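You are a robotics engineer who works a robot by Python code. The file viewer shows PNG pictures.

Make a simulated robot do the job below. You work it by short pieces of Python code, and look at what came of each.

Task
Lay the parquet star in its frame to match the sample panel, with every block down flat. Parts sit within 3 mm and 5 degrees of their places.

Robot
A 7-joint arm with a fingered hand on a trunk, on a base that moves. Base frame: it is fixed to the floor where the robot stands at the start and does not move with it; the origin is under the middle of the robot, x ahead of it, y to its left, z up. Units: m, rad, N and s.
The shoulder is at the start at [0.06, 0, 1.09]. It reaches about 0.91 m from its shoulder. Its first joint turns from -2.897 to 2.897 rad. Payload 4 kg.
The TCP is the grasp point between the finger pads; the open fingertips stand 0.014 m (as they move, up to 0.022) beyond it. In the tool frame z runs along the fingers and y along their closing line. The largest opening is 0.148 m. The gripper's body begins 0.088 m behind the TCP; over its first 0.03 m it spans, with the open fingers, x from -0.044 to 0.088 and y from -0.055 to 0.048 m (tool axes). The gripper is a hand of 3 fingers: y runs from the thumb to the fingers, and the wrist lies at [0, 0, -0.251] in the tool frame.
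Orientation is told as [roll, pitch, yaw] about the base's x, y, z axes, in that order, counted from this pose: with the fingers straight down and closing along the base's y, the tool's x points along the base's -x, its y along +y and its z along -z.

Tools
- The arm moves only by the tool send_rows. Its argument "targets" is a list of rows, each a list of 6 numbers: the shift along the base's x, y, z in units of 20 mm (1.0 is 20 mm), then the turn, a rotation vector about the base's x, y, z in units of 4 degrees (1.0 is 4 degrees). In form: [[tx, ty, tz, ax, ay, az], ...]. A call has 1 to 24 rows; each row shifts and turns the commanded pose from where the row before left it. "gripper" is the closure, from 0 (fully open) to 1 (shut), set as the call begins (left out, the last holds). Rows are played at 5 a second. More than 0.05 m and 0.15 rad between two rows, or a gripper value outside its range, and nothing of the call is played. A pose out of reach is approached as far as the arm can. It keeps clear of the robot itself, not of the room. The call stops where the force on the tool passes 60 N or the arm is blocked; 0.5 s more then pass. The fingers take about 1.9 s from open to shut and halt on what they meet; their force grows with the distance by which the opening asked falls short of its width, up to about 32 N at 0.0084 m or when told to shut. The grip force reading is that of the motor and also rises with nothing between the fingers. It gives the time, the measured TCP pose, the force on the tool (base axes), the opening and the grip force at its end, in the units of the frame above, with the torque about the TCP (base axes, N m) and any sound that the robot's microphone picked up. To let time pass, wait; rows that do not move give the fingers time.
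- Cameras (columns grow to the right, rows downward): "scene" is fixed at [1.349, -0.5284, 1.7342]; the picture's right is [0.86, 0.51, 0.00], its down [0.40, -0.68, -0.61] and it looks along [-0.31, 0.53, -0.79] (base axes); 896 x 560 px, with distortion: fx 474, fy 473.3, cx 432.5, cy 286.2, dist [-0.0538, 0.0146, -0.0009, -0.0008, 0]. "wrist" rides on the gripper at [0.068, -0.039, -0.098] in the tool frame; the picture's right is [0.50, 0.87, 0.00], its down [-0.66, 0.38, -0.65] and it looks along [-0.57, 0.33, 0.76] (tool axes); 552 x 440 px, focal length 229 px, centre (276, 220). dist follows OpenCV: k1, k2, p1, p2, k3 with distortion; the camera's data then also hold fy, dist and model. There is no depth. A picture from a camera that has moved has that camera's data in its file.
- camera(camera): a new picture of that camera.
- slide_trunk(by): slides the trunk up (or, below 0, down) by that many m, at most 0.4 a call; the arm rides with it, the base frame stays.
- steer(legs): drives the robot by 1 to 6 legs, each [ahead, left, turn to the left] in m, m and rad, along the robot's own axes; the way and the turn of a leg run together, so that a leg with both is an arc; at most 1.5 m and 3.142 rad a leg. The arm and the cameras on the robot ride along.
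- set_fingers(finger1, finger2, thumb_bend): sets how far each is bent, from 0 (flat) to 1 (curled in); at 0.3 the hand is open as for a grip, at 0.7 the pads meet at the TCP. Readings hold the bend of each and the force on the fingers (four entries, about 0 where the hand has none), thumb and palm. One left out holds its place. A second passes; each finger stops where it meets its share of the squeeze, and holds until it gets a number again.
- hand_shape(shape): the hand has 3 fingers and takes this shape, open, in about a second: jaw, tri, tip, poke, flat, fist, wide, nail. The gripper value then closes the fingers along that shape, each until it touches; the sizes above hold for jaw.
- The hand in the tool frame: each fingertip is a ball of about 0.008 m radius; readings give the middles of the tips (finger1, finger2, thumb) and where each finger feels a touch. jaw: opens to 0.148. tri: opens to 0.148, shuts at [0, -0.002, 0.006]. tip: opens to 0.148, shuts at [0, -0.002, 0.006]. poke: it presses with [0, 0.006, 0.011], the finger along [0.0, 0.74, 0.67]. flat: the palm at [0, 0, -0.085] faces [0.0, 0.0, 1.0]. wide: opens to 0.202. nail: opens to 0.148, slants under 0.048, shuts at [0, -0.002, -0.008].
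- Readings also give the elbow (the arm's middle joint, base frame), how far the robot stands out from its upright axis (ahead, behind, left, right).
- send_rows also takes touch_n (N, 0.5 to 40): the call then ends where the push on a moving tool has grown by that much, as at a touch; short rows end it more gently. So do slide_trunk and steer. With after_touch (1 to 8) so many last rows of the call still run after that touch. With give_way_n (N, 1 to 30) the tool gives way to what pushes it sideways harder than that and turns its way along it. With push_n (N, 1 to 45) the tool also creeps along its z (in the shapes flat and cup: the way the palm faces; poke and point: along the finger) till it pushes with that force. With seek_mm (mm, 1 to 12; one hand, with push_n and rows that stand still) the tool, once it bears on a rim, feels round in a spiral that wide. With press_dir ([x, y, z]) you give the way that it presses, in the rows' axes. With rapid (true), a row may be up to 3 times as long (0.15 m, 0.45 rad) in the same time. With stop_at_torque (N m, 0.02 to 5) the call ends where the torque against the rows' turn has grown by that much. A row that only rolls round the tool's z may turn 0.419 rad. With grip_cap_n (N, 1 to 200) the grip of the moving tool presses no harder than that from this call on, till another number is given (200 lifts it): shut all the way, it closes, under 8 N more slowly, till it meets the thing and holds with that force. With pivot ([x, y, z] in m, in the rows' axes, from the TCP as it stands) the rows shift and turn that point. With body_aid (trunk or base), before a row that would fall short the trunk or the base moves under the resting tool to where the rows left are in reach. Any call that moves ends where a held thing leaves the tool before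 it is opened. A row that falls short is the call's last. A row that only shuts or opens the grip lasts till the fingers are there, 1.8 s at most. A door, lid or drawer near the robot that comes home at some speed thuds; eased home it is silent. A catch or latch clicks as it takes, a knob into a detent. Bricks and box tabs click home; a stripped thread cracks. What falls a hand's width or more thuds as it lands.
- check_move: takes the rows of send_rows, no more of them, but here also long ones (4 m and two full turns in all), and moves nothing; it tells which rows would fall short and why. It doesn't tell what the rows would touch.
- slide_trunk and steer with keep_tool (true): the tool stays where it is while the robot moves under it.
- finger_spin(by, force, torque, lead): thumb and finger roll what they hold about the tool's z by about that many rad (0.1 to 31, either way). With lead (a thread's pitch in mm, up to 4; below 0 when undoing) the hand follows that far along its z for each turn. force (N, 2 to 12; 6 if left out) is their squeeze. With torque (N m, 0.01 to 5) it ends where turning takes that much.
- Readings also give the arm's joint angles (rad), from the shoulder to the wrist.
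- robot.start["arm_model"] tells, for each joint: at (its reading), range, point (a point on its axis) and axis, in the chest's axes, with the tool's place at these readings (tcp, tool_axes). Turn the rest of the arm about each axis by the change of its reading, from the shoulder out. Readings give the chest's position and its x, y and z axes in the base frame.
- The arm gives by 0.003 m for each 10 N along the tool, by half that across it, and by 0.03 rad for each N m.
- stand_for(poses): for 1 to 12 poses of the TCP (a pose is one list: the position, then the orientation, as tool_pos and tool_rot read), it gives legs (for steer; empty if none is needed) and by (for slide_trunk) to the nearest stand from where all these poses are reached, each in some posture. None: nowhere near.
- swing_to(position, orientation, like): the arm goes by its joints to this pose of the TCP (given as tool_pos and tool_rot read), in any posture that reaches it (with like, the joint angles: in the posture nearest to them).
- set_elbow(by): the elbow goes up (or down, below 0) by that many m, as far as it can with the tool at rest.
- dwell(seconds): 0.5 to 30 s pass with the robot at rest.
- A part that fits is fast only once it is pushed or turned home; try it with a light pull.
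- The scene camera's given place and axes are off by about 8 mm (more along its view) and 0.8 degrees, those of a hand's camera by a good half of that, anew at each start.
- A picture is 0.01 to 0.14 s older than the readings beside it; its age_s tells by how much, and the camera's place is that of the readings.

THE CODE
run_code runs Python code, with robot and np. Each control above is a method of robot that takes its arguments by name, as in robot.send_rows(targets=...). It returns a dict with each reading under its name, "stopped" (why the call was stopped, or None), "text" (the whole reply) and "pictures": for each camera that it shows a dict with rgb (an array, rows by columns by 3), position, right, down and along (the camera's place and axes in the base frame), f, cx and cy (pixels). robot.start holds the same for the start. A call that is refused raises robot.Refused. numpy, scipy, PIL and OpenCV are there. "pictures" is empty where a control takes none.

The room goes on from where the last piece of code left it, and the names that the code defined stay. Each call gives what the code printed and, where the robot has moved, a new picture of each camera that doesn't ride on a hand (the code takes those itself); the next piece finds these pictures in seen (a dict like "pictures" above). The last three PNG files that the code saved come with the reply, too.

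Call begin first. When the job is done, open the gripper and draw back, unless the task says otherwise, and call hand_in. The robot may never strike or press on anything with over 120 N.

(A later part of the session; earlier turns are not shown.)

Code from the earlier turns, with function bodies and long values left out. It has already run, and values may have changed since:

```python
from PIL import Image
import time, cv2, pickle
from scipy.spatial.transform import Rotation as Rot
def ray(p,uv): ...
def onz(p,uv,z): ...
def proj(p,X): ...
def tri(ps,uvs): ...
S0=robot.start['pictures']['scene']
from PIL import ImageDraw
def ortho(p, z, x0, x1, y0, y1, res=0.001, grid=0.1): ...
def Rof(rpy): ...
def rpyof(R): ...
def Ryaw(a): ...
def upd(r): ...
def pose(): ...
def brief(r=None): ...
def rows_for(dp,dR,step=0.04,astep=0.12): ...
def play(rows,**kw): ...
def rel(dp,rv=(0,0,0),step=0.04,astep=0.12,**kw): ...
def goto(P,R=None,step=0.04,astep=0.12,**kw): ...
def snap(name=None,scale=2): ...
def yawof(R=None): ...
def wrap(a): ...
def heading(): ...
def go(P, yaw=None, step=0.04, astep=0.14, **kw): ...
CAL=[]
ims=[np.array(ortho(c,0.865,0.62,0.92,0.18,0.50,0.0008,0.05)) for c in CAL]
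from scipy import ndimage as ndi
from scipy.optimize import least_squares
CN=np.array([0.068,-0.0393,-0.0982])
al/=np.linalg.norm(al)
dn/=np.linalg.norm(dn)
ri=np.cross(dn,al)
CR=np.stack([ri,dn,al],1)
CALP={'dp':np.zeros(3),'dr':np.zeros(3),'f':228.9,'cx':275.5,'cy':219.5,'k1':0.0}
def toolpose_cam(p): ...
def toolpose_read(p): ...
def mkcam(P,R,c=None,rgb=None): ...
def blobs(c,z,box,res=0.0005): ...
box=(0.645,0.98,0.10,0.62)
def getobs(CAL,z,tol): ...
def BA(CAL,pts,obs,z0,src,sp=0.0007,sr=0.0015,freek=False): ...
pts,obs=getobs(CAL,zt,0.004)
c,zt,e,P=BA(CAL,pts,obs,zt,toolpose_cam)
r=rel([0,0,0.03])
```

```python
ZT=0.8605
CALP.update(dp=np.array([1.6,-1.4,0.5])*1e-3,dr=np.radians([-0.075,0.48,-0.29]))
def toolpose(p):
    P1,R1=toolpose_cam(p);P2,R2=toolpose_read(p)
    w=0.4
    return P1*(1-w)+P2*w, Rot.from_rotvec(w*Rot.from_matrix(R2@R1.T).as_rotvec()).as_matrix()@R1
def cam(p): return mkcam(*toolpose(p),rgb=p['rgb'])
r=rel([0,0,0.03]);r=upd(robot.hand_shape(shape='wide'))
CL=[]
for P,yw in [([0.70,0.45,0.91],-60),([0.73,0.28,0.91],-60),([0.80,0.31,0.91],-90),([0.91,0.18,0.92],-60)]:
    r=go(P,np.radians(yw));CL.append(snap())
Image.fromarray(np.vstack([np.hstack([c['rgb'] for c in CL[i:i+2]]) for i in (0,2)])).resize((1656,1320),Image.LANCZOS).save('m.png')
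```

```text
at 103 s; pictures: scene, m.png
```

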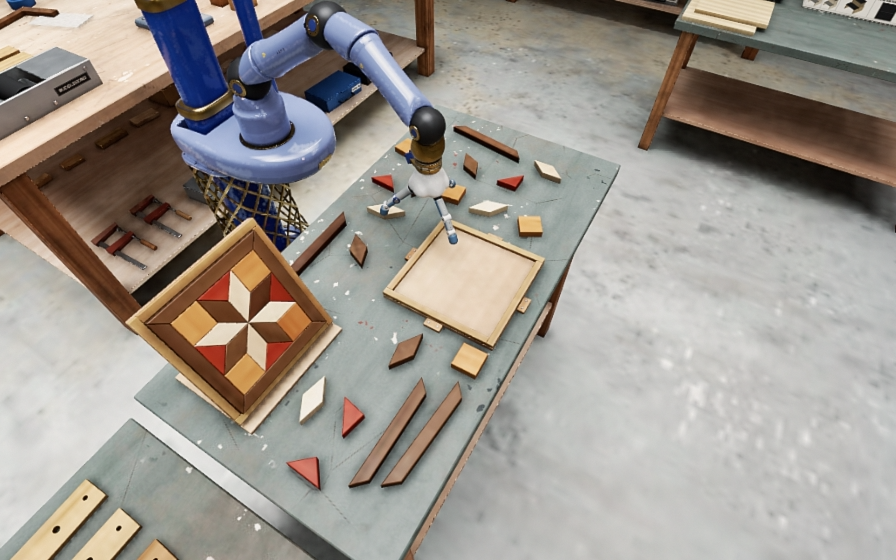

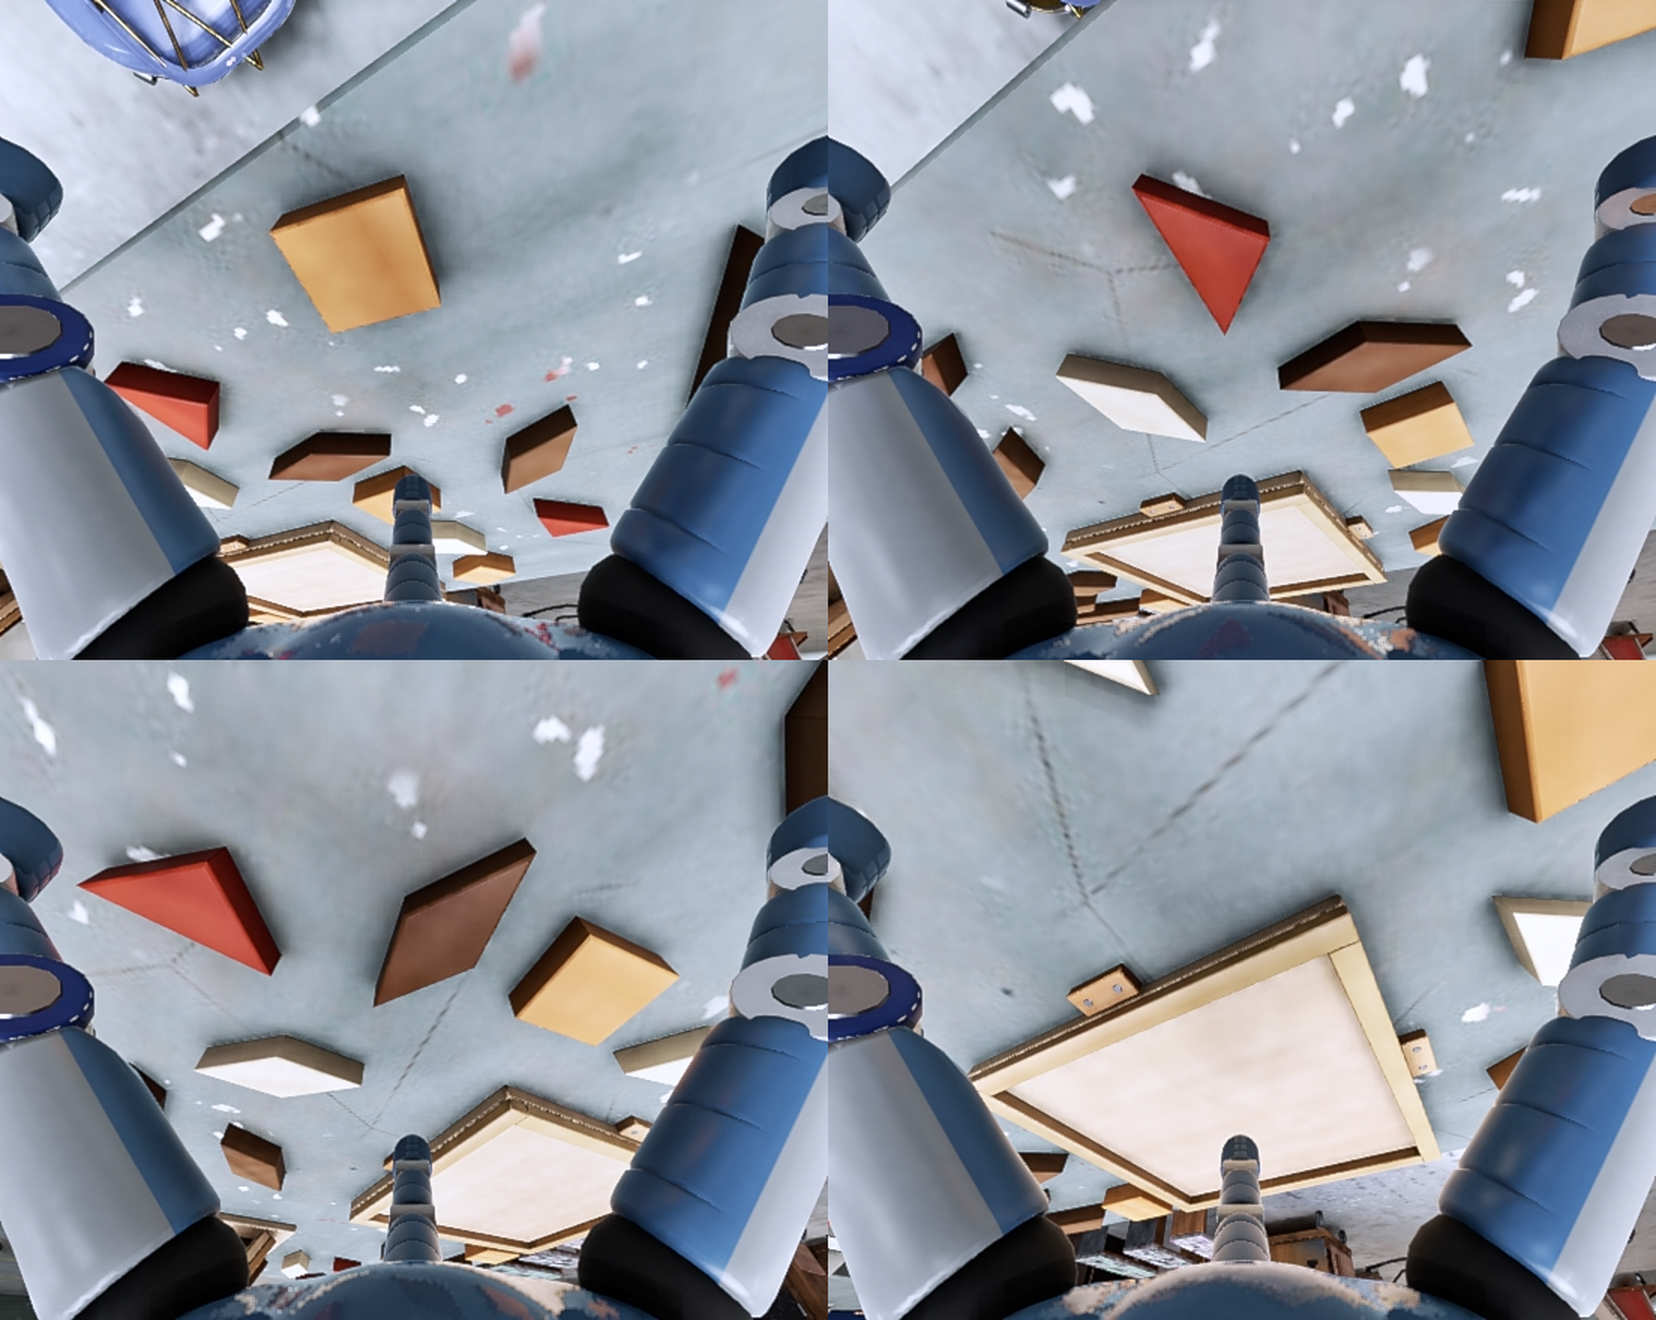

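```python
from scipy.spatial import ConvexHull
def inset(poly,d):
    poly=np.asarray(poly,float);n=len(poly);E=np.roll(poly,-1,0)-poly;E/=np.linalg.norm(E,axis=1,keepdims=True)
    N=np.c_[E[:,1],-E[:,0]];b=(N*poly).sum(1)-d
    return np.array([np.linalg.solve(np.array([N[i-1],N[i]]),np.array([b[i-1],b[i]])) for i in range(n)])
def shape(kind,a,g=0.0,W=0.028,L=0.245):
    s=np.sqrt(.5)
    if kind=='sq': P=np.array([[-1,-1],[1,-1],[1,1],[-1,1]])*a/2
    if kind=='tr': # hypotenuse along x, apex +y; origin = incentre
        ri=a*(1-s);P=np.array([[-a*s,-ri],[a*s,-ri],[0,a*s-ri]])
    if kind=='di': # long diagonal along x
        c,n=a*np.cos(np.pi/8),a*np.sin(np.pi/8);P=np.array([[-c,0],[0,-n],[c,0],[0,n]])
    if kind=='st': # long side at -y
        P=np.array([[-L/2,-W/2],[L/2,-W/2],[L/2-W,W/2],[-L/2+W,W/2]])
    return inset(P,g) if g else P
def solid(poly,h,c):
    n=len(poly);return np.vstack([np.c_[poly,np.zeros(n)],np.c_[poly,np.full(n,h-c)],np.c_[inset(poly,c),np.full(n,h)]])
def xf(V,q):
    # q = x,y,z,yaw[,rx,ry]
    R=Rot.from_rotvec([0,0,q[3]]).as_matrix()
    if len(q)>4: R=Rot.from_rotvec([q[4],q[5],0]).as_matrix()@R
    return V@R.T+np.asarray(q[:3])
def sil_edges(c,V):
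    uv=proj(c,V);h=ConvexHull(uv).vertices
    return [(h[i],h[(i+1)%len(h)]) for i in range(len(h))]
def samp(img,uv): 
    sh=uv.shape[:-1];u=uv.reshape(-1,2).astype(np.float32)
    return cv2.remap(img,u[:,0].reshape(1,-1),u[:,1].reshape(1,-1),cv2.INTER_CUBIC,borderMode=cv2.BORDER_REPLICATE).reshape(*sh,-1)
def find_edge(c,A,B,rng,mask=None,sp=2.5,trim=2.5,minstr=6):
    a,b=proj(c,[A,B]);L=np.linalg.norm(b-a)
    if L<2*trim+1: return []
    t=(b-a)/L;nrm=np.array([t[1],-t[0]])
    s=np.arange(trim,L-trim,sp);base=a+s[:,None]*t
    off=np.arange(-rng-1,rng+1.01,0.25)
    if 'f32' not in c: c['f32']=c['rgb'].astype(np.float32)
    pr=sum(samp(c['f32'],base[:,None,:]+off[None,:,None]*nrm+k*t) for k in(-1,0,1))/3
    g=np.linalg.norm(pr[:,4:]-pr[:,:-4],axis=2);o=off[2:-2]
    out=[];H,Wd=c['rgb'].shape[:2]
    for i in range(len(s)):
        u=base[i]
        if not(3<u[0]<Wd-4 and 3<u[1]<H-4): continue
        if mask is not None and mask[int(round(u[1])),int(round(u[0]))]: continue
        gi=g[i]*np.exp(-0.5*(o/(1.2*rng))**2);k=gi.argmax()
        if k<2 or k>len(o)-3 or g[i,k]<minstr: continue
        lo=max(k-3,0);w=np.clip(g[i,lo:k+4]-0.6*g[i,k],0,None);d=(w*o[lo:k+4]).sum()/w.sum()
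        out.append(u+d*nrm)
    return out
def linedist(c,A,B,U):
    a,b=proj(c,[A,B]);t=(b-a)/np.linalg.norm(b-a);return (U-a)@np.array([t[1],-t[0]])
def widemask():
    st=np.stack([p['rgb'].astype(float) for p in CAL]);return st
m=np.zeros((440,552),np.uint8)
cv2.fillPoly(m,[np.array([[0,85],[25,100],[42,125],[38,160],[66,205],[66,248],[104,275],[150,360],[172,395],[172,412],[252,398],[258,325],[266,315],[284,315],[293,325],[298,398],[382,410],[384,385],[404,360],[425,300],[460,255],[482,235],[483,205],[508,150],[507,115],[530,92],[552,85],[552,440],[0,440]])],1)
MASKW=m>0
c_,z_,e_,P_=BA(CAL,pts,obs,zt,toolpose_cam)
CC=[mkcam(toolpose_cam(p)[0]+e_[i,:3],Rot.from_rotvec(e_[i,3:]).as_matrix()@toolpose_cam(p)[1],c_,p['rgb']) for i,p in enumerate(CAL)]
def fitgen(cams,model,x0,rngs=(6,3,2,1.5),masks=None,edges=sil_edges,prior=None,scale=None):
    x=np.array(x0,float)
    for rng in rngs:
        V=model(x);M=[]
        for ci,c in enumerate(cams):
            if ((V-c['position'])@c['along']).min()<0.02: continue
            for i,j in edges(c,V):
                U=find_edge(c,V[i],V[j],rng,MASKW if masks is None else masks[ci])
                if len(U): M.append((c,i,j,np.array(U)))
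        def f(x):
            V=model(x);r=[linedist(c,V[i],V[j],U) for c,i,j,U in M]
            if prior is not None: r.append(prior(x))
            return np.concatenate(r)
        s=least_squares(f,x,loss='cauchy',f_scale=max(0.3,rng/6),x_scale='jac');x=s.x
    return x,np.median(np.abs(s.fun)),len(s.fun),M
def draw(c,V,n,crop=None,sc=4,M=None):
    I=Image.fromarray(c['rgb']);uv=proj(c,V)
    if crop is None: crop=(int(uv[:,0].min()-20),int(uv[:,1].min()-20),int(uv[:,0].max()+20),int(uv[:,1].max()+20))
    I=I.crop(crop).resize(((crop[2]-crop[0])*sc,(crop[3]-crop[1])*sc),Image.LANCZOS);d=ImageDraw.Draw(I)
    T=lambda u:(np.asarray(u)+.5-np.array(crop[:2]))*sc
    for i,j in sil_edges(c,V): d.line([tuple(T(uv[i])),tuple(T(uv[j]))],fill=(0,255,0))
    if M:
        for cc,i,j,U in M:
            if cc is c:
                for u in T(U): d.ellipse([u[0]-1,u[1]-1,u[0]+1,u[1]+1],fill=(255,0,255))
    return I
def tile(ims,w=1600):
    rows=[[]];x=0
    for I in ims:
        if x+I.width>w and rows[-1]: rows.append([]);x=0
        rows[-1].append(I);x+=I.width
    H=sum(max(i.height for i in r) for r in rows);O=Image.new('RGB',(max(sum(i.width for i in r) for r in rows),H));y=0
    for r in rows:
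        x=0
        for I in r: O.paste(I,(x,y));x+=I.width
        y+=max(i.height for i in r)
    return O
ims=[]
for kind,q in [('sq',[0.686,0.437,np.radians(12)]),('tr',[0.715,0.277,np.radians(-5)]),('di',[0.814,0.315,np.radians(78)]),('sq',[0.898,0.322,np.radians(-3)])]:
    model=lambda x: xf(solid(shape(kind,x[3]),x[4],x[5]),[x[0],x[1],z_,x[2]])
    x,md,n,M=fitgen(CC,model,q+[0.055,0.015,0.001],rngs=(8,5,3,2,1.5,1.5))
    print(kind,np.round(x*1e3,2),np.degrees(x[2]),md,n)
    ims+=[draw(CC[k],model(x),0,M=M,sc=3) for k in (1,6,10)]
tile(ims).save('m.png')
```

```text
cost 25.1 n 224 px med 0.025673013053690852 dp [ 1.44 -1.36  0.04] dr [-0.06  0.48 -0.29] z 0.8615 f 228.9 k1 -0.0
  sd [ 0.36  0.33  1.    0.78  0.9   2.31  1.06 10.    0.1 ] e rms [0.43 0.55 0.35 0.4  0.38 0.79]
sq [687.97 434.79 -51.26  52.35  14.67  -5.34] -2.9372247367726456 0.7871415363387901 1047
tr [ 7.1546e+02  2.7859e+02 -9.6430e+01  5.4800e+01  1.9490e+01  6.8000e-01] -5.525266589310283 0.18316864455985704 1672
di [8.12580e+02 3.14720e+02 1.38865e+03 5.44700e+01 1.94800e+01 6.30000e-01] 79.56358741868851 0.16183802748628534 1768
sq [896.48 325.42  94.86  54.58  20.75   1.72] 5.435203870223843 0.16222217435917333 1158
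at 103 s; pictures: none, as the robot has not moved
```

```python
ims=[]
for kind,q in [('sq',[0.686,0.437,np.radians(-12)]),('tr',[0.715,0.278,np.radians(-5)]),('di',[0.8126,0.315,np.radians(79)]),('sq',[0.8965,0.3254,np.radians(5)])]:
    model=lambda x: xf(solid(shape(kind,x[3]),x[4],x[5]),[x[0],x[1],z_,x[2]])
    x,md,n,M=fitgen(CC,model,q+[0.055,0.02,0.001],rngs=(5,3,2,1.5,1.5),prior=lambda x:np.array([(x[5]-0.001)/0.0001]))
    print(kind,np.round(x*1e3,2),np.degrees(x[2]),md,n)
    ims+=[draw(CC[k],model(x),0,M=M,sc=3) for k in (1,6,10) if np.abs(proj(CC[k],model(x))-[276,220]).max()<290]
tile(ims).save('m.png')
Image.fromarray(CL[1]['rgb']).crop((190,105,310,230)).resize((960,1000),Image.LANCZOS).save('z.png')
```

```text
sq [ 688.63  434.24 -211.3    54.76   20.1     1.01] -12.10672352686226 0.20097305535367288 1370
tr [715.46 278.59 -96.44  54.8   19.81   1.  ] -5.525490679552417 0.1807545063172778 1672
di [8.12580e+02 3.14720e+02 1.38867e+03 5.44800e+01 1.98400e+01 1.00000e+00] 79.56515940822811 0.1629079120780812 1768
sq [896.45 325.44  95.29  54.53  20.15   1.01] 5.459746562911561 0.1634530007259611 1163
at 103 s; pictures: m.png, z.png
```

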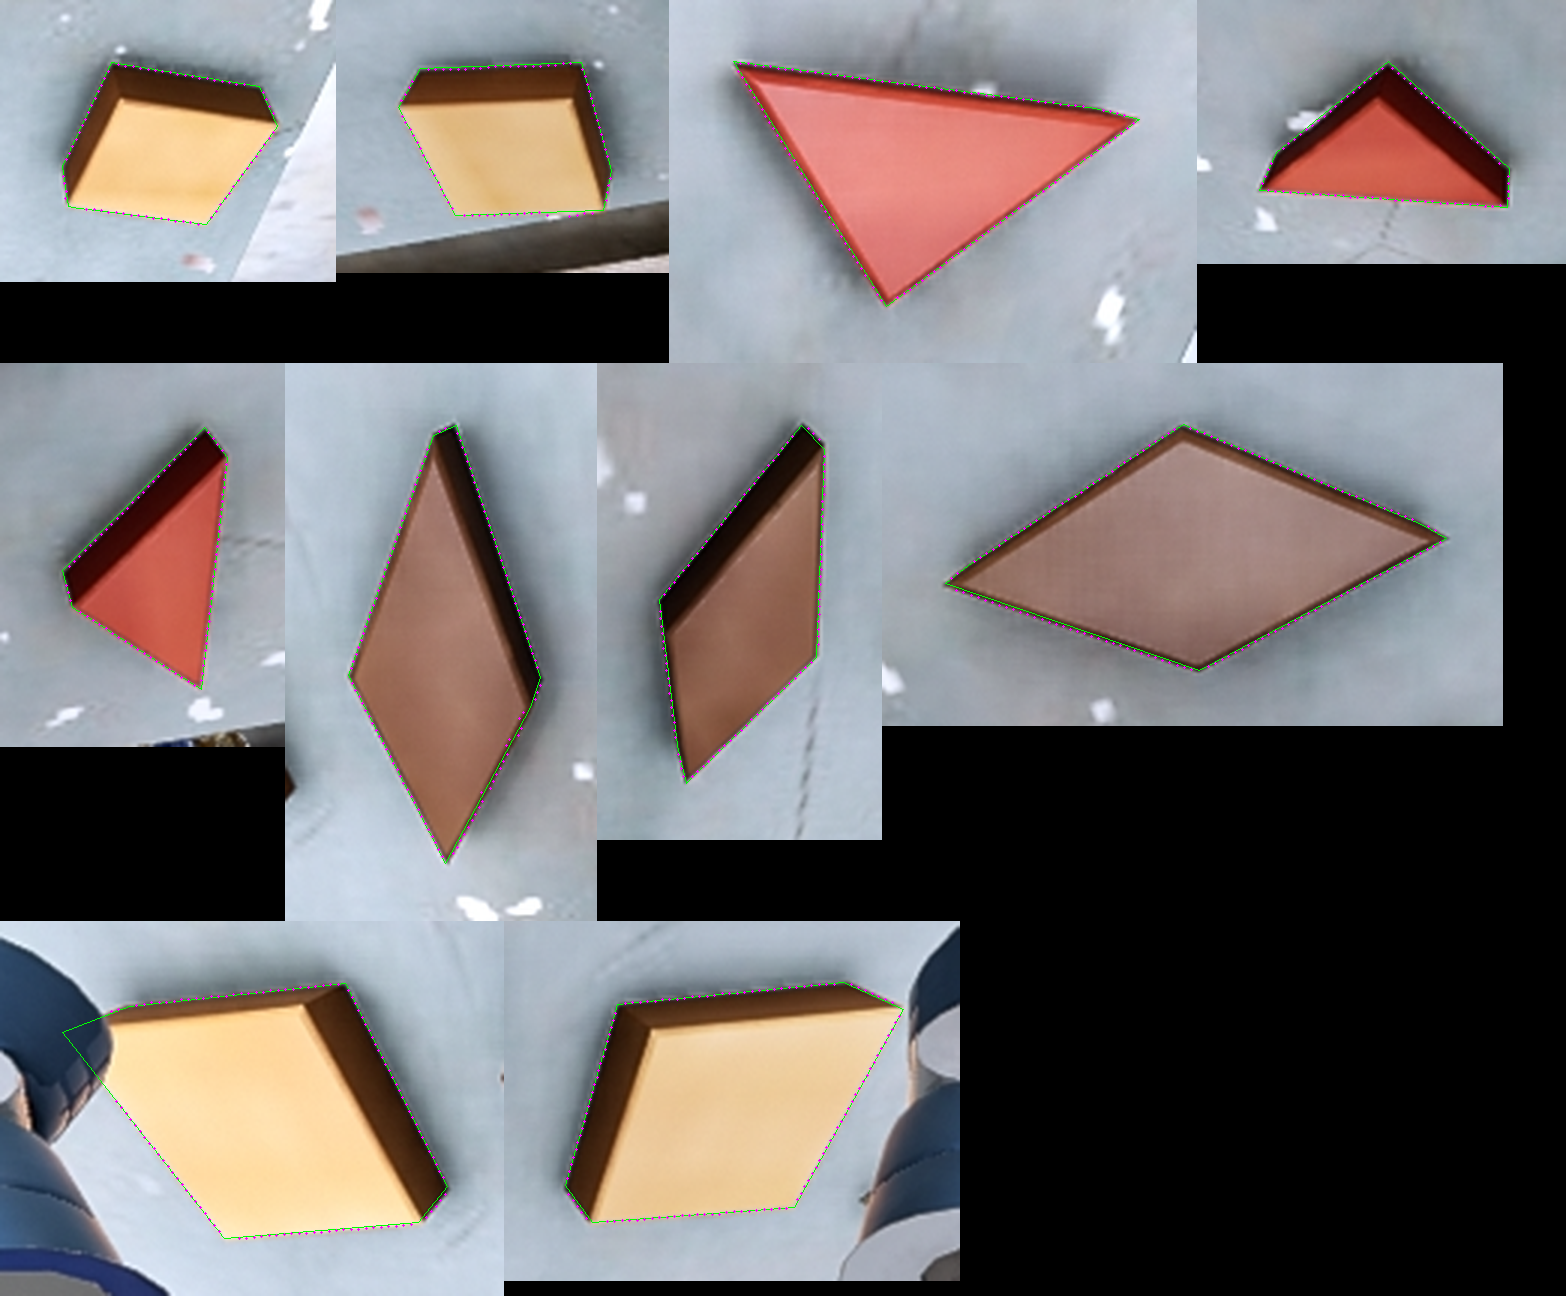

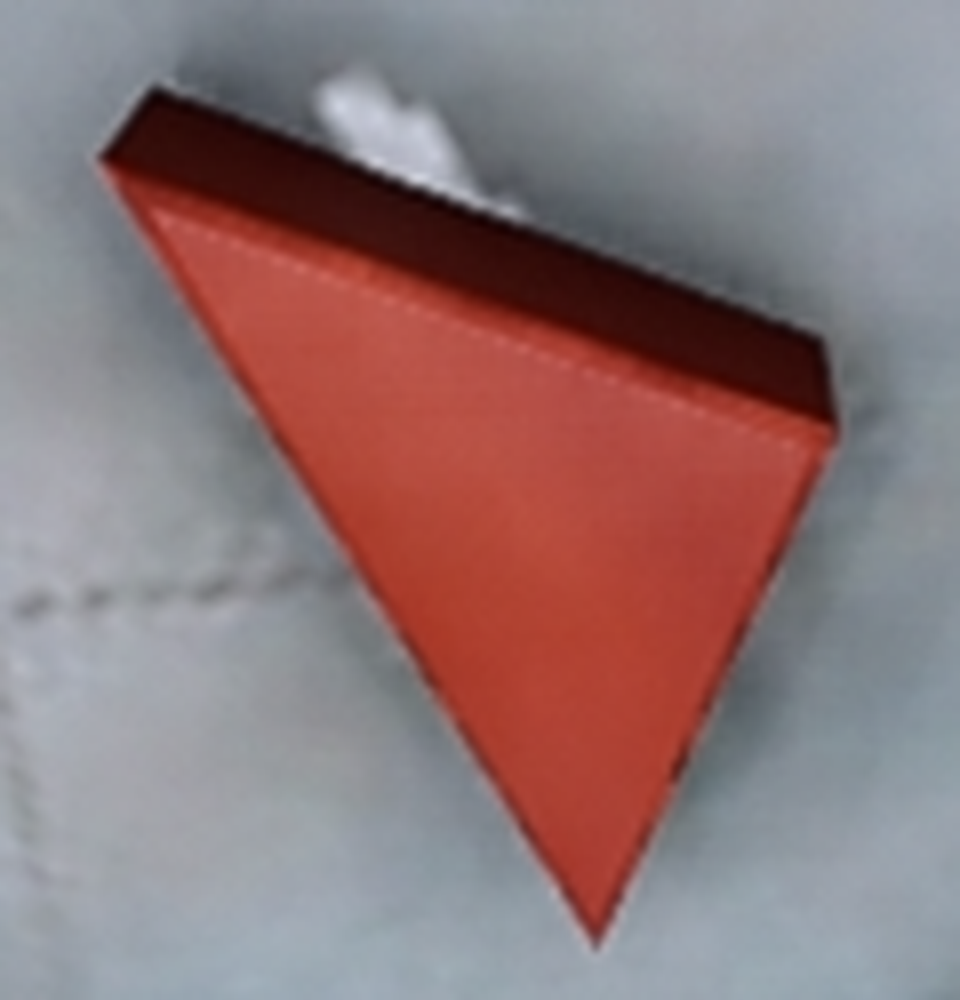

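```python
FR=[]
for P,yw in [([0.93,0.15,1.0],-60),([0.95,0.20,0.95],-90),([0.93,0.10,0.94],-10),([0.93,0.05,0.94],-60),([0.95,0.12,1.06],-60)]:
    r=go(P,np.radians(yw));brief();FR.append(snap())
r=go([0.76,0.08,1.0],np.radians(-120));brief();STP=[snap()]
r=go([0.72,0.06,0.96],np.radians(-60));brief();STP.append(snap())
Image.fromarray(np.vstack([np.hstack([c['rgb'] for c in (FR+STP)[i:i+3]]) for i in (0,3)])).save('m.png')
ortho(cam(FR[0]),0.879,0.9,1.23,-0.07,0.28,0.0003,0.05).save('o.png')
```

```text
t 104.4 pos [0.9297, 0.1514, 1.0004] rot [  0.3  -0.1 -59.9] F [-0.4, -0.1, 0.5] w 0.1987 gf 0.0 stop None
t 105.7 pos [0.9528, 0.1983, 0.9489] rot [  0.2   0.1 -90.4] F [0.5, -0.4, -0.1] w 0.1987 gf 0.3 stop None
t 108.3 pos [0.9275, 0.0999, 0.9411] rot [-0.2  0.2 -9.9] F [0.2, -0.3, -0.5] w 0.1987 gf 0.0 stop None
t 110.3 pos [0.9305, 0.0507, 0.9378] rot [ -0.2  -0.2 -60.2] F [-0.1, 0.2, 0.2] w 0.1987 gf 0.0 stop None
t 111.7 pos [0.9479, 0.1123, 1.0439] rot [  0.3  -0.2 -59.7] F [-0.2, -0.1, -0.2] w 0.1987 gf 0.0 stop None
t 113.8 pos [0.7559, 0.0803, 1.0009] rot [ 1.000e-01  2.000e-01 -1.201e+02] F [-0.7, -0.2, -0.1] w 0.1987 gf 0.1 stop None
t 115.8 pos [0.7222, 0.0589, 0.9593] rot [  0.1  -0.1 -60. ] F [0.7, 0.8, 0.1] w 0.1987 gf 0.0 stop None
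at 116 s; pictures: scene, m.png, o.png
```

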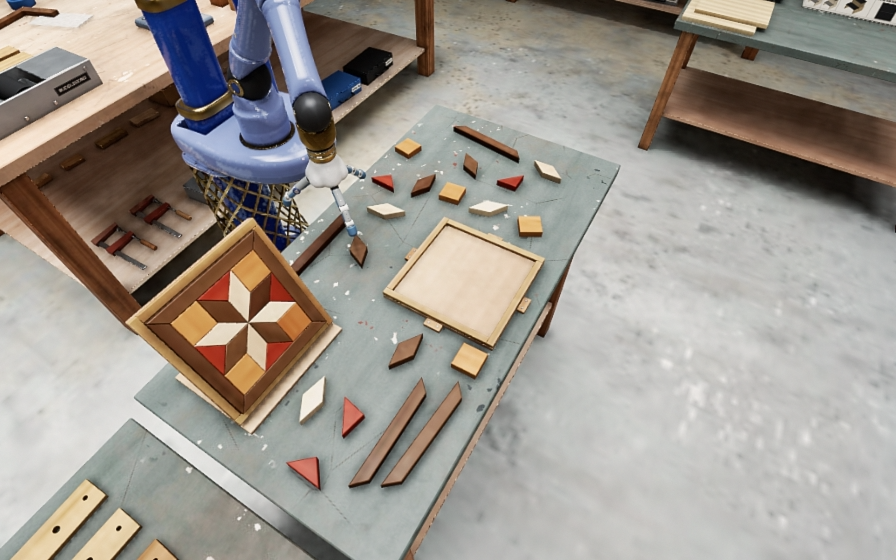

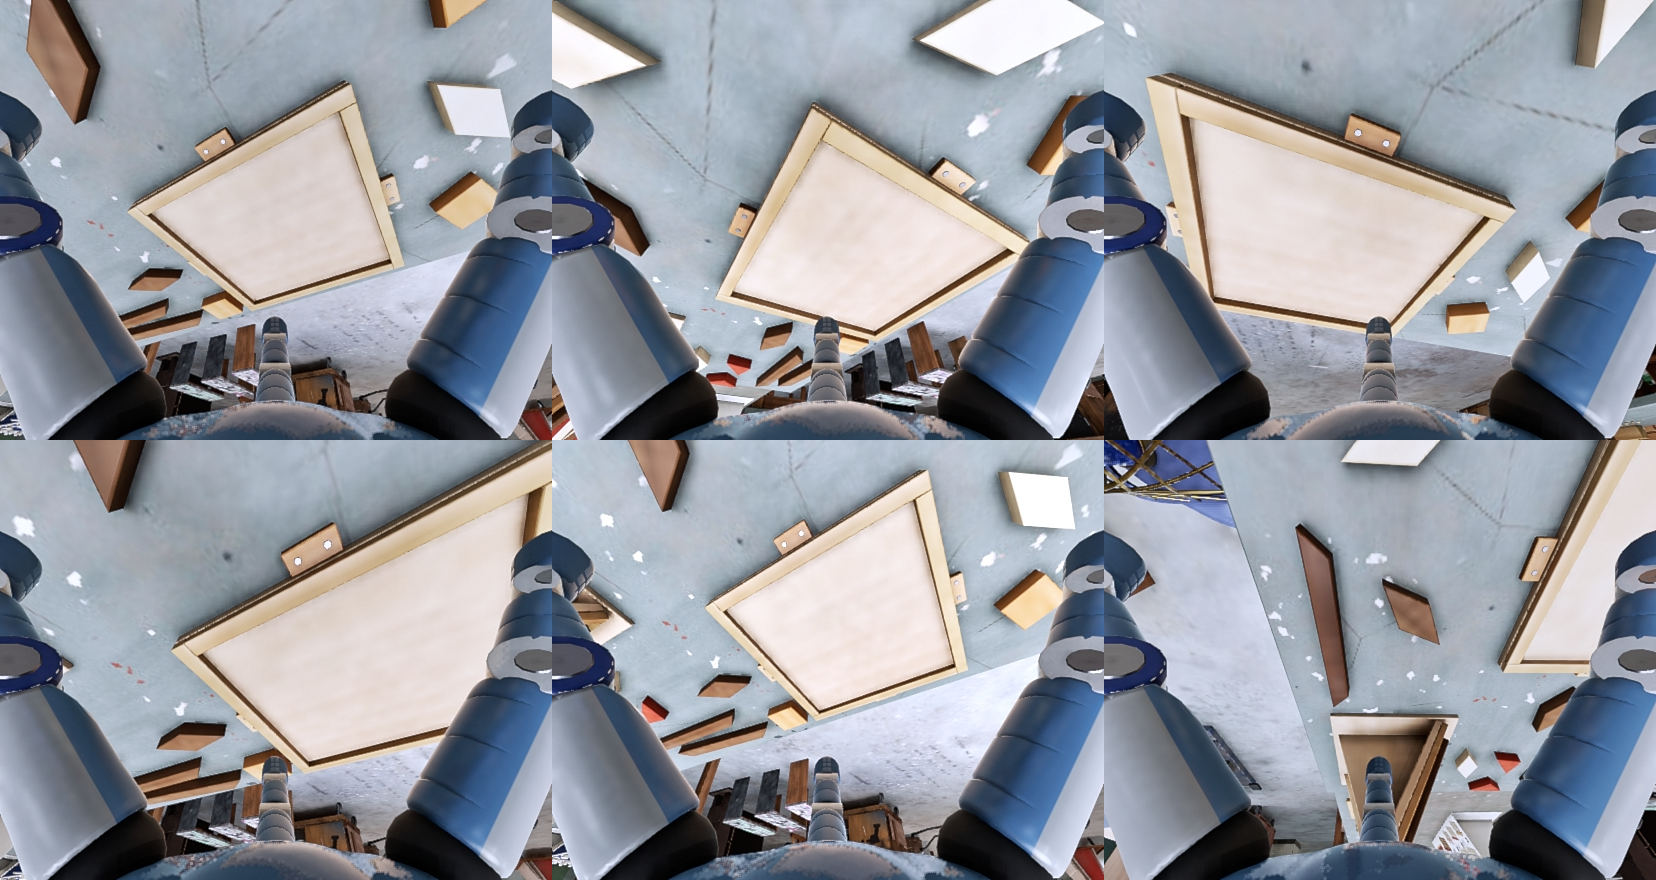

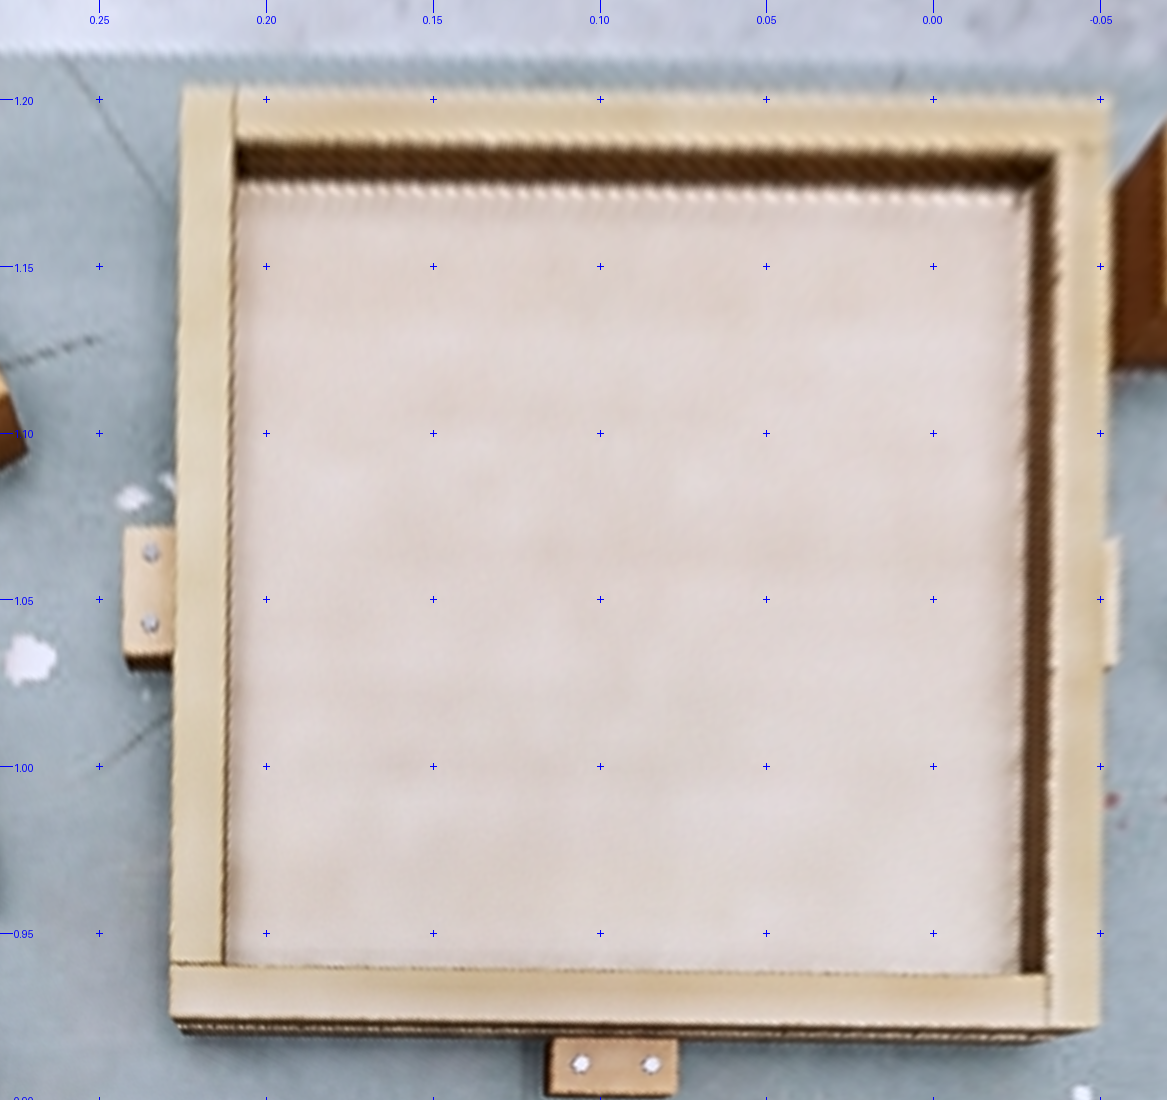

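```python
def sq(h,z): return np.array([[-h,-h,z],[h,-h,z],[h,h,z],[-h,h,z]])
def frame_model(x):
    # cx,cy,yaw,half inner,half outer,z rim,z floor
    V=np.vstack([sq(x[3],x[5]),sq(x[4],x[5]),sq(x[3],x[6])]);return xf(V,[x[0],x[1],0,x[2]])
def frame_edges(c,V):
    E=[];ctr=V[:4].mean(0)
    for i in range(4):
        j=(i+1)%4;mid=(V[i]+V[j])/2;n=ctr-mid;n/=np.linalg.norm(n)
        E+=[(i,j),(4+i,4+j)]
        d=c['position']-mid
        if (d@n)/d[2]>0.25: E.append((8+i,8+j))
        elif (d@n)/d[2]>-0.02: E.pop(-2)
    return E
def camd(c,e):
    R=Rot.from_rotvec(e[3:6]).as_matrix();d=dict(c);tp=c.get('tcp',c['position'])
    d['position']=tp+R@(c['position']-tp)+e[:3]
    for k in('right','down','along'): d[k]=R@c[k]
    return d
def fitmulti(cams,objs,x0,rngs=(5,3,2,1.5),masks=None,prior=None,sp=0.0005,sr=0.0012,wt=0.6):
    # objs: list of (model(x),edges); per-view pose corrections are fitted too
    nx=len(x0);x=np.r_[x0,np.zeros(6*len(cams))]
    for c in cams: c['f32']=c['rgb'].astype(np.float32)
    for rng in rngs:
        cs=[camd(c,x[nx+6*i:nx+6*i+6]) for i,c in enumerate(cams)];M=[]
        for oi,(model,edges) in enumerate(objs):
            V=model(x)
            for ci,c in enumerate(cs):
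                if ((V-c['position'])@c['along']).min()<0.01: continue
                for i,j in edges(c,V):
                    U=find_edge(c,V[i],V[j],rng,MASKW if masks is None else masks[ci])
                    if len(U): M.append((oi,ci,i,j,np.array(U)))
        def f(x):
            cs=[camd(c,x[nx+6*i:nx+6*i+6]) for i,c in enumerate(cams)];Vs=[o[0](x) for o in objs]
            k=max(0.3,rng/6);r=np.concatenate([linedist(cs[ci],Vs[oi][i],Vs[oi][j],U) for oi,ci,i,j,U in M])
            r=np.sign(r)*k*np.sqrt(np.log1p((r/k)**2))/wt
            e=x[nx:].reshape(-1,6)
            return np.r_[r,(e[:,:3]/sp).ravel(),(e[:,3:]/sr).ravel(),prior(x) if prior else []]
        s=least_squares(f,x,x_scale='jac',max_nfev=25);x=s.x
    cs=[camd(c,x[nx+6*i:nx+6*i+6]) for i,c in enumerate(cams)]
    sd=np.sqrt(np.diag(np.linalg.pinv(s.jac.T@s.jac)))[:nx]
    return x[:nx],sd,cs,M,np.median(np.abs(s.fun))*wt
x,sd,cs,M,md=fitmulti([cam(p) for p in FR],[(frame_model,frame_edges)],[1.062,0.088,-0.012,0.123,0.139,0.879,0.869])
print(np.round(x*1e3,2),np.round(sd*1e3,2),md)
model=lambda x: xf(solid(shape('st',0,0,x[3],x[4]),0.02,0.0015),[x[0],x[1],ZT,x[2]])
ortho(cam(STP[1]),0.88,0.65,0.85,-0.15,0.15,0.0003,0.05).save('o.png')
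```

```text
[1060.54   88.05  -13.5   121.9   137.81  881.4   873.32] [0.59 0.34 0.58 0.35 0.39 0.59 0.61] 0.09669885110288573
at 116 s; pictures: o.png
```

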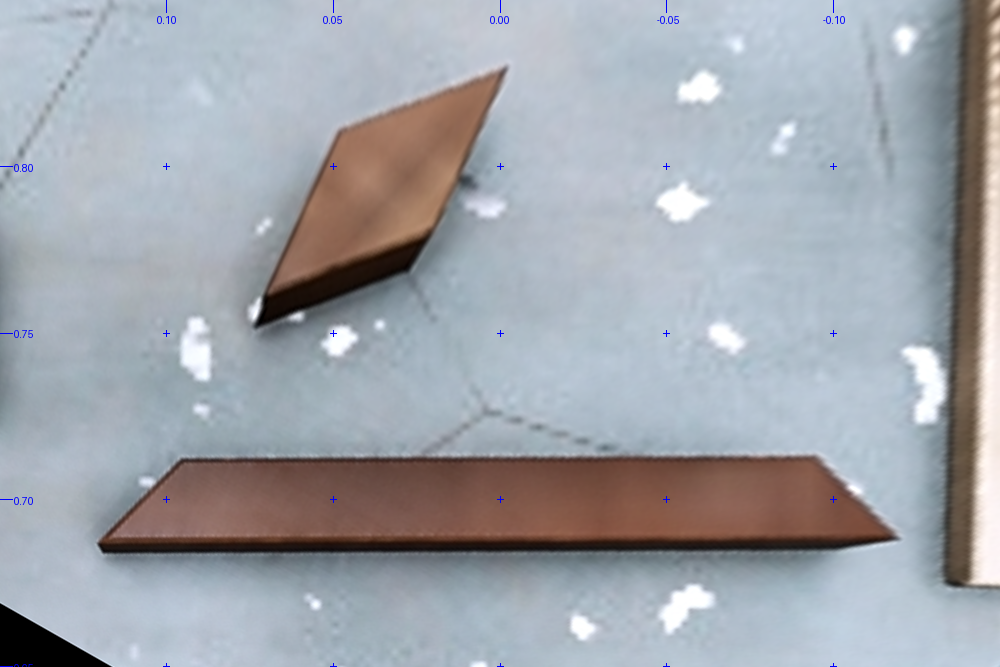

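```python
A=0.0546;H=0.020;CH=0.0015
objs=[(lambda x: xf(solid(shape('st',0,0,x[3],x[4]),H,CH),[x[0],x[1],x[8],x[2]]),sil_edges),
      (lambda x: xf(solid(shape('di',A),H,CH),[x[5],x[6],x[8],x[7]]),sil_edges)]
x,sd,cs,M,md=fitmulti([cam(p) for p in STP+FR[:1]],objs,[0.700,0.0,np.radians(-90),0.025,0.24,0.795,0.034,np.radians(-47),ZT],prior=lambda x:[(x[8]-ZT)/0.0005])
print(np.round(x*1e3,2),np.round(sd*1e3,2),md)
tile([draw(c,objs[0][0](x),0,sc=3) for c in cs[:2]]).save('m.png')
Image.fromarray(S0['rgb']).crop((120,210,350,435)).resize((1150,1125),Image.LANCZOS).save('s.png')
```

```text
[ 6.99880e+02  4.60000e-01 -1.56665e+03  2.51300e+01  2.40730e+02
  7.95520e+02  3.43300e+01 -8.14800e+02  8.61020e+02] [0.35 0.48 1.02 0.09 0.66 0.37 0.38 2.18 0.35] 0.05966023340757764
at 116 s; pictures: m.png, s.png
```

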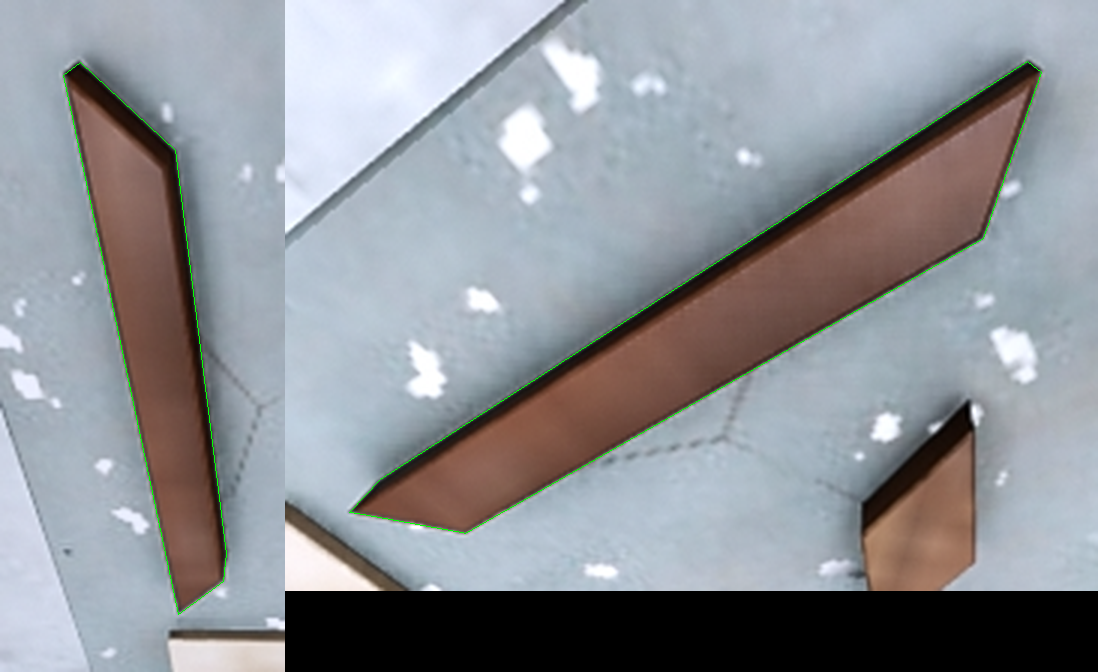

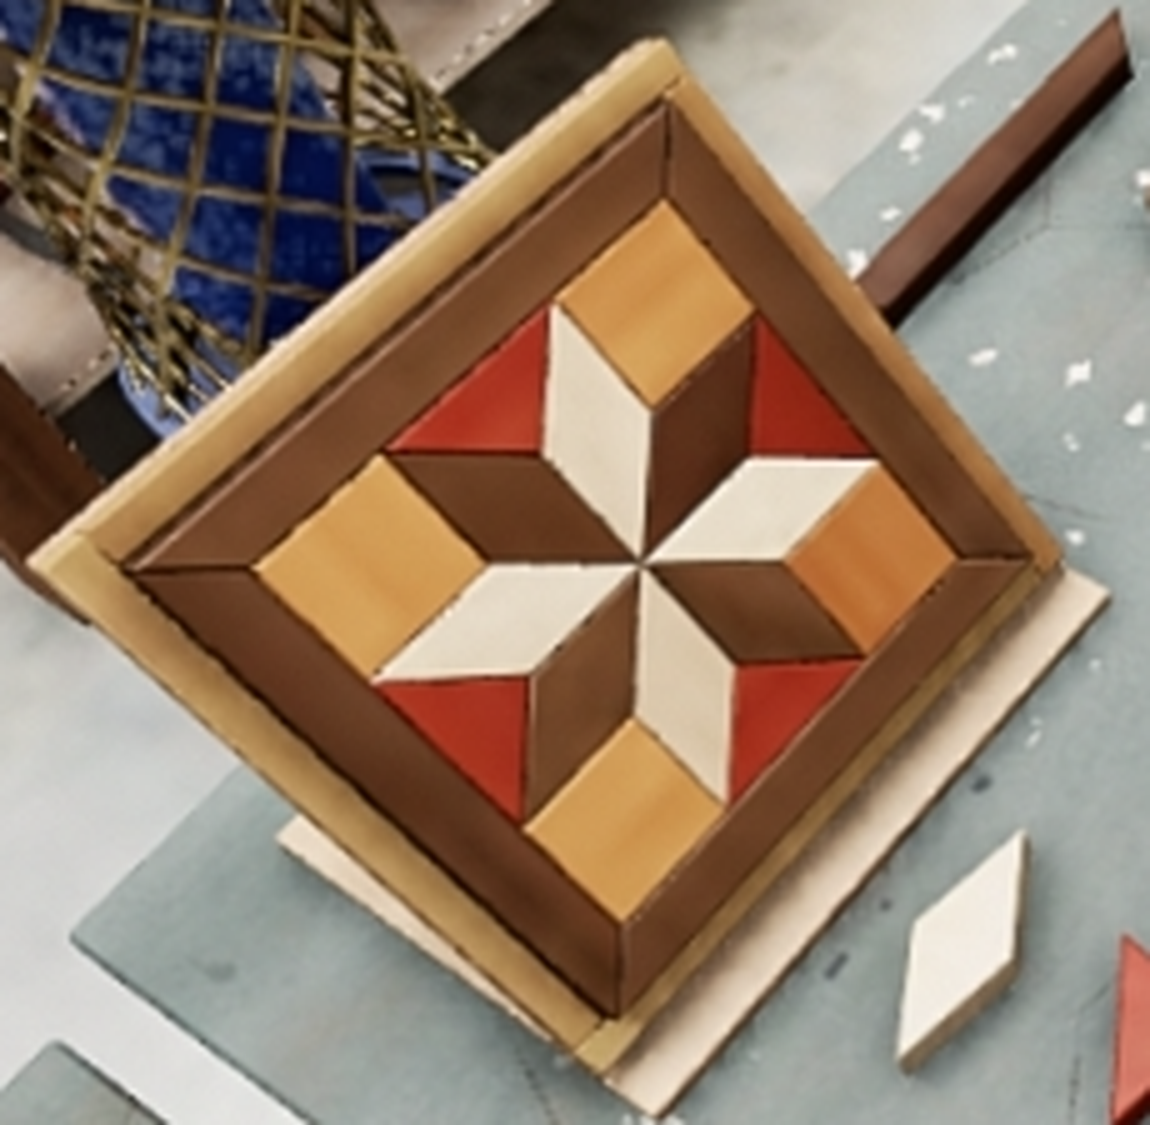

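```python
SPOT=P_.copy();ZS=z_;CS=dict(c_)
def loc_spots(p):
    P0,R0_=toolpose(p);e=np.zeros(6)
    for tol in(0.004,0.0015):
        c=mkcam(P0+e[:3],Rot.from_rotvec(e[3:]).as_matrix()@R0_,CS,p['rgb'])
        b=blobs(c,ZS,(0.645,0.9,0.2,0.55));X=[];U=[]
        for q in b:
            D=np.linalg.norm(SPOT-q[:2],axis=1)
            if D.min()<tol: X.append([*SPOT[D.argmin()],ZS]);U.append(proj(c,[q[0],q[1],ZS])[0])
        f=lambda e:np.r_[(proj(mkcam(P0+e[:3],Rot.from_rotvec(e[3:]).as_matrix()@R0_,CS),X)-U).ravel()/0.1,e[:3]/0.001,e[3:]/0.002]
        e=least_squares(f,e,loss='soft_l1',x_scale='jac').x
    return P0+e[:3],Rot.from_rotvec(e[3:]).as_matrix()@R0_,len(X)
r=go([0.74,0.36,0.97],np.radians(-60))
Pa,Ra,n=loc_spots(snap());cum=np.zeros(4)
for d in [[0.001,0,0,0],[0.0003,0,0,0],[-0.0005,0,0,0],[0,0.0005,0,0],[0,-0.001,0,0],[0,0,0,0.5],[0,0,0,-0.3],[0,0,-0.03,0],[0,0,-0.01,0],[0,0,0.04,0],[0.02,0.02,0,10],[-0.02,-0.02,0,-10],[0,0,0,0]]:
    rel(d[:3],[0,0,np.radians(d[3])]);cum+=d
    p=snap();Pb,Rb,n=loc_spots(p)
    print(d,n,'err mm',np.round((Pb-Pa-cum[:3])*1e3,2),'deg',np.round(np.degrees(Rot.from_matrix(Rb@Ra.T).as_rotvec())-[0,0,cum[3]],2),'read-vis',np.round((toolpose(p)[0]-Pb)*1e3,1))
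```

```text
[0.001, 0, 0, 0] 14 err mm [-0.36 -0.74 -0.31] deg [ 0.2  -0.06  0.06] read-vis [-1.   0.1  0. ]
[0.0003, 0, 0, 0] 14 err mm [-0.6  -0.64 -0.53] deg [ 0.21 -0.03  0.06] read-vis [-1.   0.1 -0. ]
[-0.0005, 0, 0, 0] 14 err mm [-0.08 -0.67 -0.51] deg [ 0.2  -0.02  0.05] read-vis [-1.   0.1 -0. ]
[0, 0.0005, 0, 0] 13 err mm [-0.07 -1.18 -0.52] deg [ 0.2  -0.04  0.05] read-vis [-1.   0.1 -0. ]
[0, -0.001, 0, 0] 14 err mm [-0.4  -1.47 -0.68] deg [ 0.23 -0.04  0.05] read-vis [ 0.4 -0.5 -0.2]
[0, 0, 0, 0.5] 13 err mm [-0.48 -1.45 -0.98] deg [-0.05  0.37  0.05] read-vis [-0.2 -0.3  0.4]
[0, 0, 0, -0.3] 14 err mm [-1.33 -1.85 -1.26] deg [-0.04  0.36  0.35] read-vis [-0.1 -0.3 -0.2]
[0, 0, -0.03, 0] 12 err mm [-1.52 -2.1  -0.85] deg [-0.1   0.42  0.34] read-vis [-0.8 -0.4  0.4]
[0, 0, -0.01, 0] 12 err mm [-1.7  -1.81 -1.11] deg [-0.08  0.41  0.38] read-vis [-0.1 -0.2 -0.3]
[0, 0, 0.04, 0] 14 err mm [-1.02 -0.78 -1.32] deg [-0.05  0.34  0.33] read-vis [-1.6 -0.1  0.3]
[0.02, 0.02, 0, 10] 13 err mm [-1.08 -0.8  -1.65] deg [-0.02  0.07 -0.07] read-vis [-0.2 -0.2  0.3]
[-0.02, -0.02, 0, -10] 13 err mm [-1.09 -0.85 -0.72] deg [ 0.2  -0.24  0.03] read-vis [-1.7  0.8  0.6]
[0, 0, 0, 0] 13 err mm [-0.91 -0.48 -0.92] deg [ 0.11 -0.07  0.11] read-vis [-1.8  0.7  0.6]
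at 125 s; pictures: scene
```

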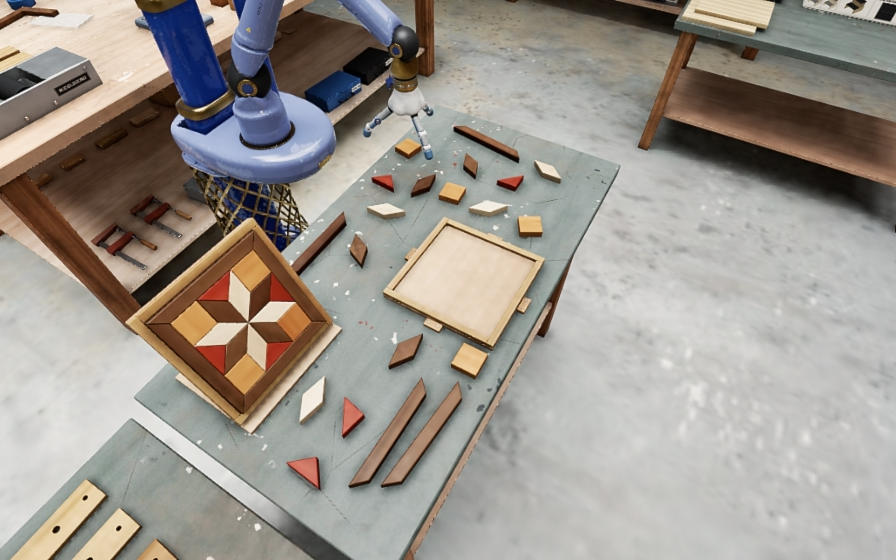

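```python
AN=0.056;G=0.0006
POLY={'sq':shape('sq',0.0548),'di':shape('di',0.0545),'tr':shape('tr',0.0547),'st':shape('st',0,0,0.0251,0.2407)}
SOL={k:solid(v,H,CH) for k,v in POLY.items()}
def handmask(p,pad=4):
    r=p['r']
    if r['shape']=='wide' and r['gripper_width']>0.19: return MASKW
    tips=np.array(r['fingertips']);c=mkcam(np.zeros(3),np.eye(3));m=np.zeros((440,552),np.uint8)
    def cap(a,ra,b,rb):
        for t in np.linspace(0,1,25): cv2.circle(m,tuple(np.round(np.array(a)*(1-t)+np.array(b)*t).astype(int).tolist()),int(round(ra*(1-t)+rb*t+pad)),1,-1)
    rr=np.hypot(tips[:,0],tips[:,1]);uv=proj(c,tips)
    I=lambda r_,v:[np.interp(r_,[0.008,0.0215,0.0365,0.052,0.082],[a[k] for a in v]) for k in(0,1)]
    pip=I(rr[2],[(170,222),(145,218),(109,213),(88,212),(82,213)]);dip=I(rr[2],[(240,206),(220,197),(194,189),(163,178),(102,150)])
    cap((pip[0]*0.4+50,400),56,(pip[0],pip[1]+30),44);cap(pip,42,dip,21);cap(dip,24,uv[2],17)
    pip=I(rr[0],[(375,222),(398,218),(433,213),(456,212),(468,213)]);dip=I(rr[0],[(315,194),(337,186),(369,179),(395,169),(447,148)])
    cap((pip[0]*0.4+270,400),56,(pip[0],pip[1]+30),44);cap(pip,42,dip,21);cap(dip,24,uv[0],17)
    cap(uv[1],14,(275,400),21);m[398:]=1
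    return m>0
def locate(p,kind,q,z=None,rngs=(10,6,3,2,1.5),c=None):
    z=ZT if z is None else z;c=c or cam(p)
    model=lambda x: xf(SOL[kind],[x[0],x[1],z+x[3],x[2]])
    x,md,n,M=fitgen([c],model,list(q)+[0],rngs=rngs,masks=[handmask(p)],prior=lambda x:np.array([x[3]/0.002]))
    inl=np.concatenate([np.abs(linedist(c,model(x)[i],model(x)[j],U)) for _,i,j,U in M])
    return x,(round(md,2),n,round((inl<0.7).mean(),2)),draw(c,model(x),0,M=M,sc=3)
def gfor(r): return float(np.clip(1-(2*r-0.016)/0.148,0,1))
def grel(dp,dyaw=0,**kw): return rel(dp,[0,0,dyaw],**kw)
q=[0.7155,0.2786,np.radians(-5.5)]
r=go([q[0],q[1],0.93],q[2])
r=upd(robot.hand_shape(shape='tri'));r=rel([0,0,0],gripper=gfor(0.034))
r=rel([0,0,-0.025]);p=snap()
x,info,im=locate(p,'tr',q,rngs=(5,3,2,1.5));print(x,info);P,R=toolpose(p);print(P,yawof(R))
r=grel([x[0]-P[0],x[1]-P[1],ZT+x[3]+0.022-P[2]],x[2]-yawof(R),step=0.01);brief()
p=snap();x,info,im2=locate(p,'tr',x[:3],rngs=(3,2,1.5));print(x,info);P,R=toolpose(p);print(P,yawof(R),p['r']['fingertips'])
o=p['rgb'].copy();mm=handmask(p);o[mm^ndi.binary_erosion(mm)]=[255,255,0]
tile([im,im2,Image.fromarray(o).resize((1104,880))]).save('m.png')
```

```text
[ 7.15808641e-01  2.78587892e-01 -9.72143424e-02  4.49460582e-04] (np.float64(0.07), 112, np.float64(0.95))
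[0.71692897 0.27682299 0.90418937] -0.0951901146378233
t 131.6 pos [0.7175, 0.278, 0.8829] rot [-0.1  0.  -5.5] F [0.0, 0.7, 0.3] w 0.0509 gf 0.1 stop None
[ 7.15745096e-01  2.78734125e-01 -9.87522988e-02 -3.77525903e-04] (np.float64(0.07), 117, np.float64(0.93))
[0.7168564  0.27876801 0.88290801] -0.09665223907509785 [[0.0296, 0.0168, 0.0066], [-0.0286, 0.0173, 0.0066], [0.0006, -0.034, 0.0062]]
at 132 s; pictures: scene, m.png
```

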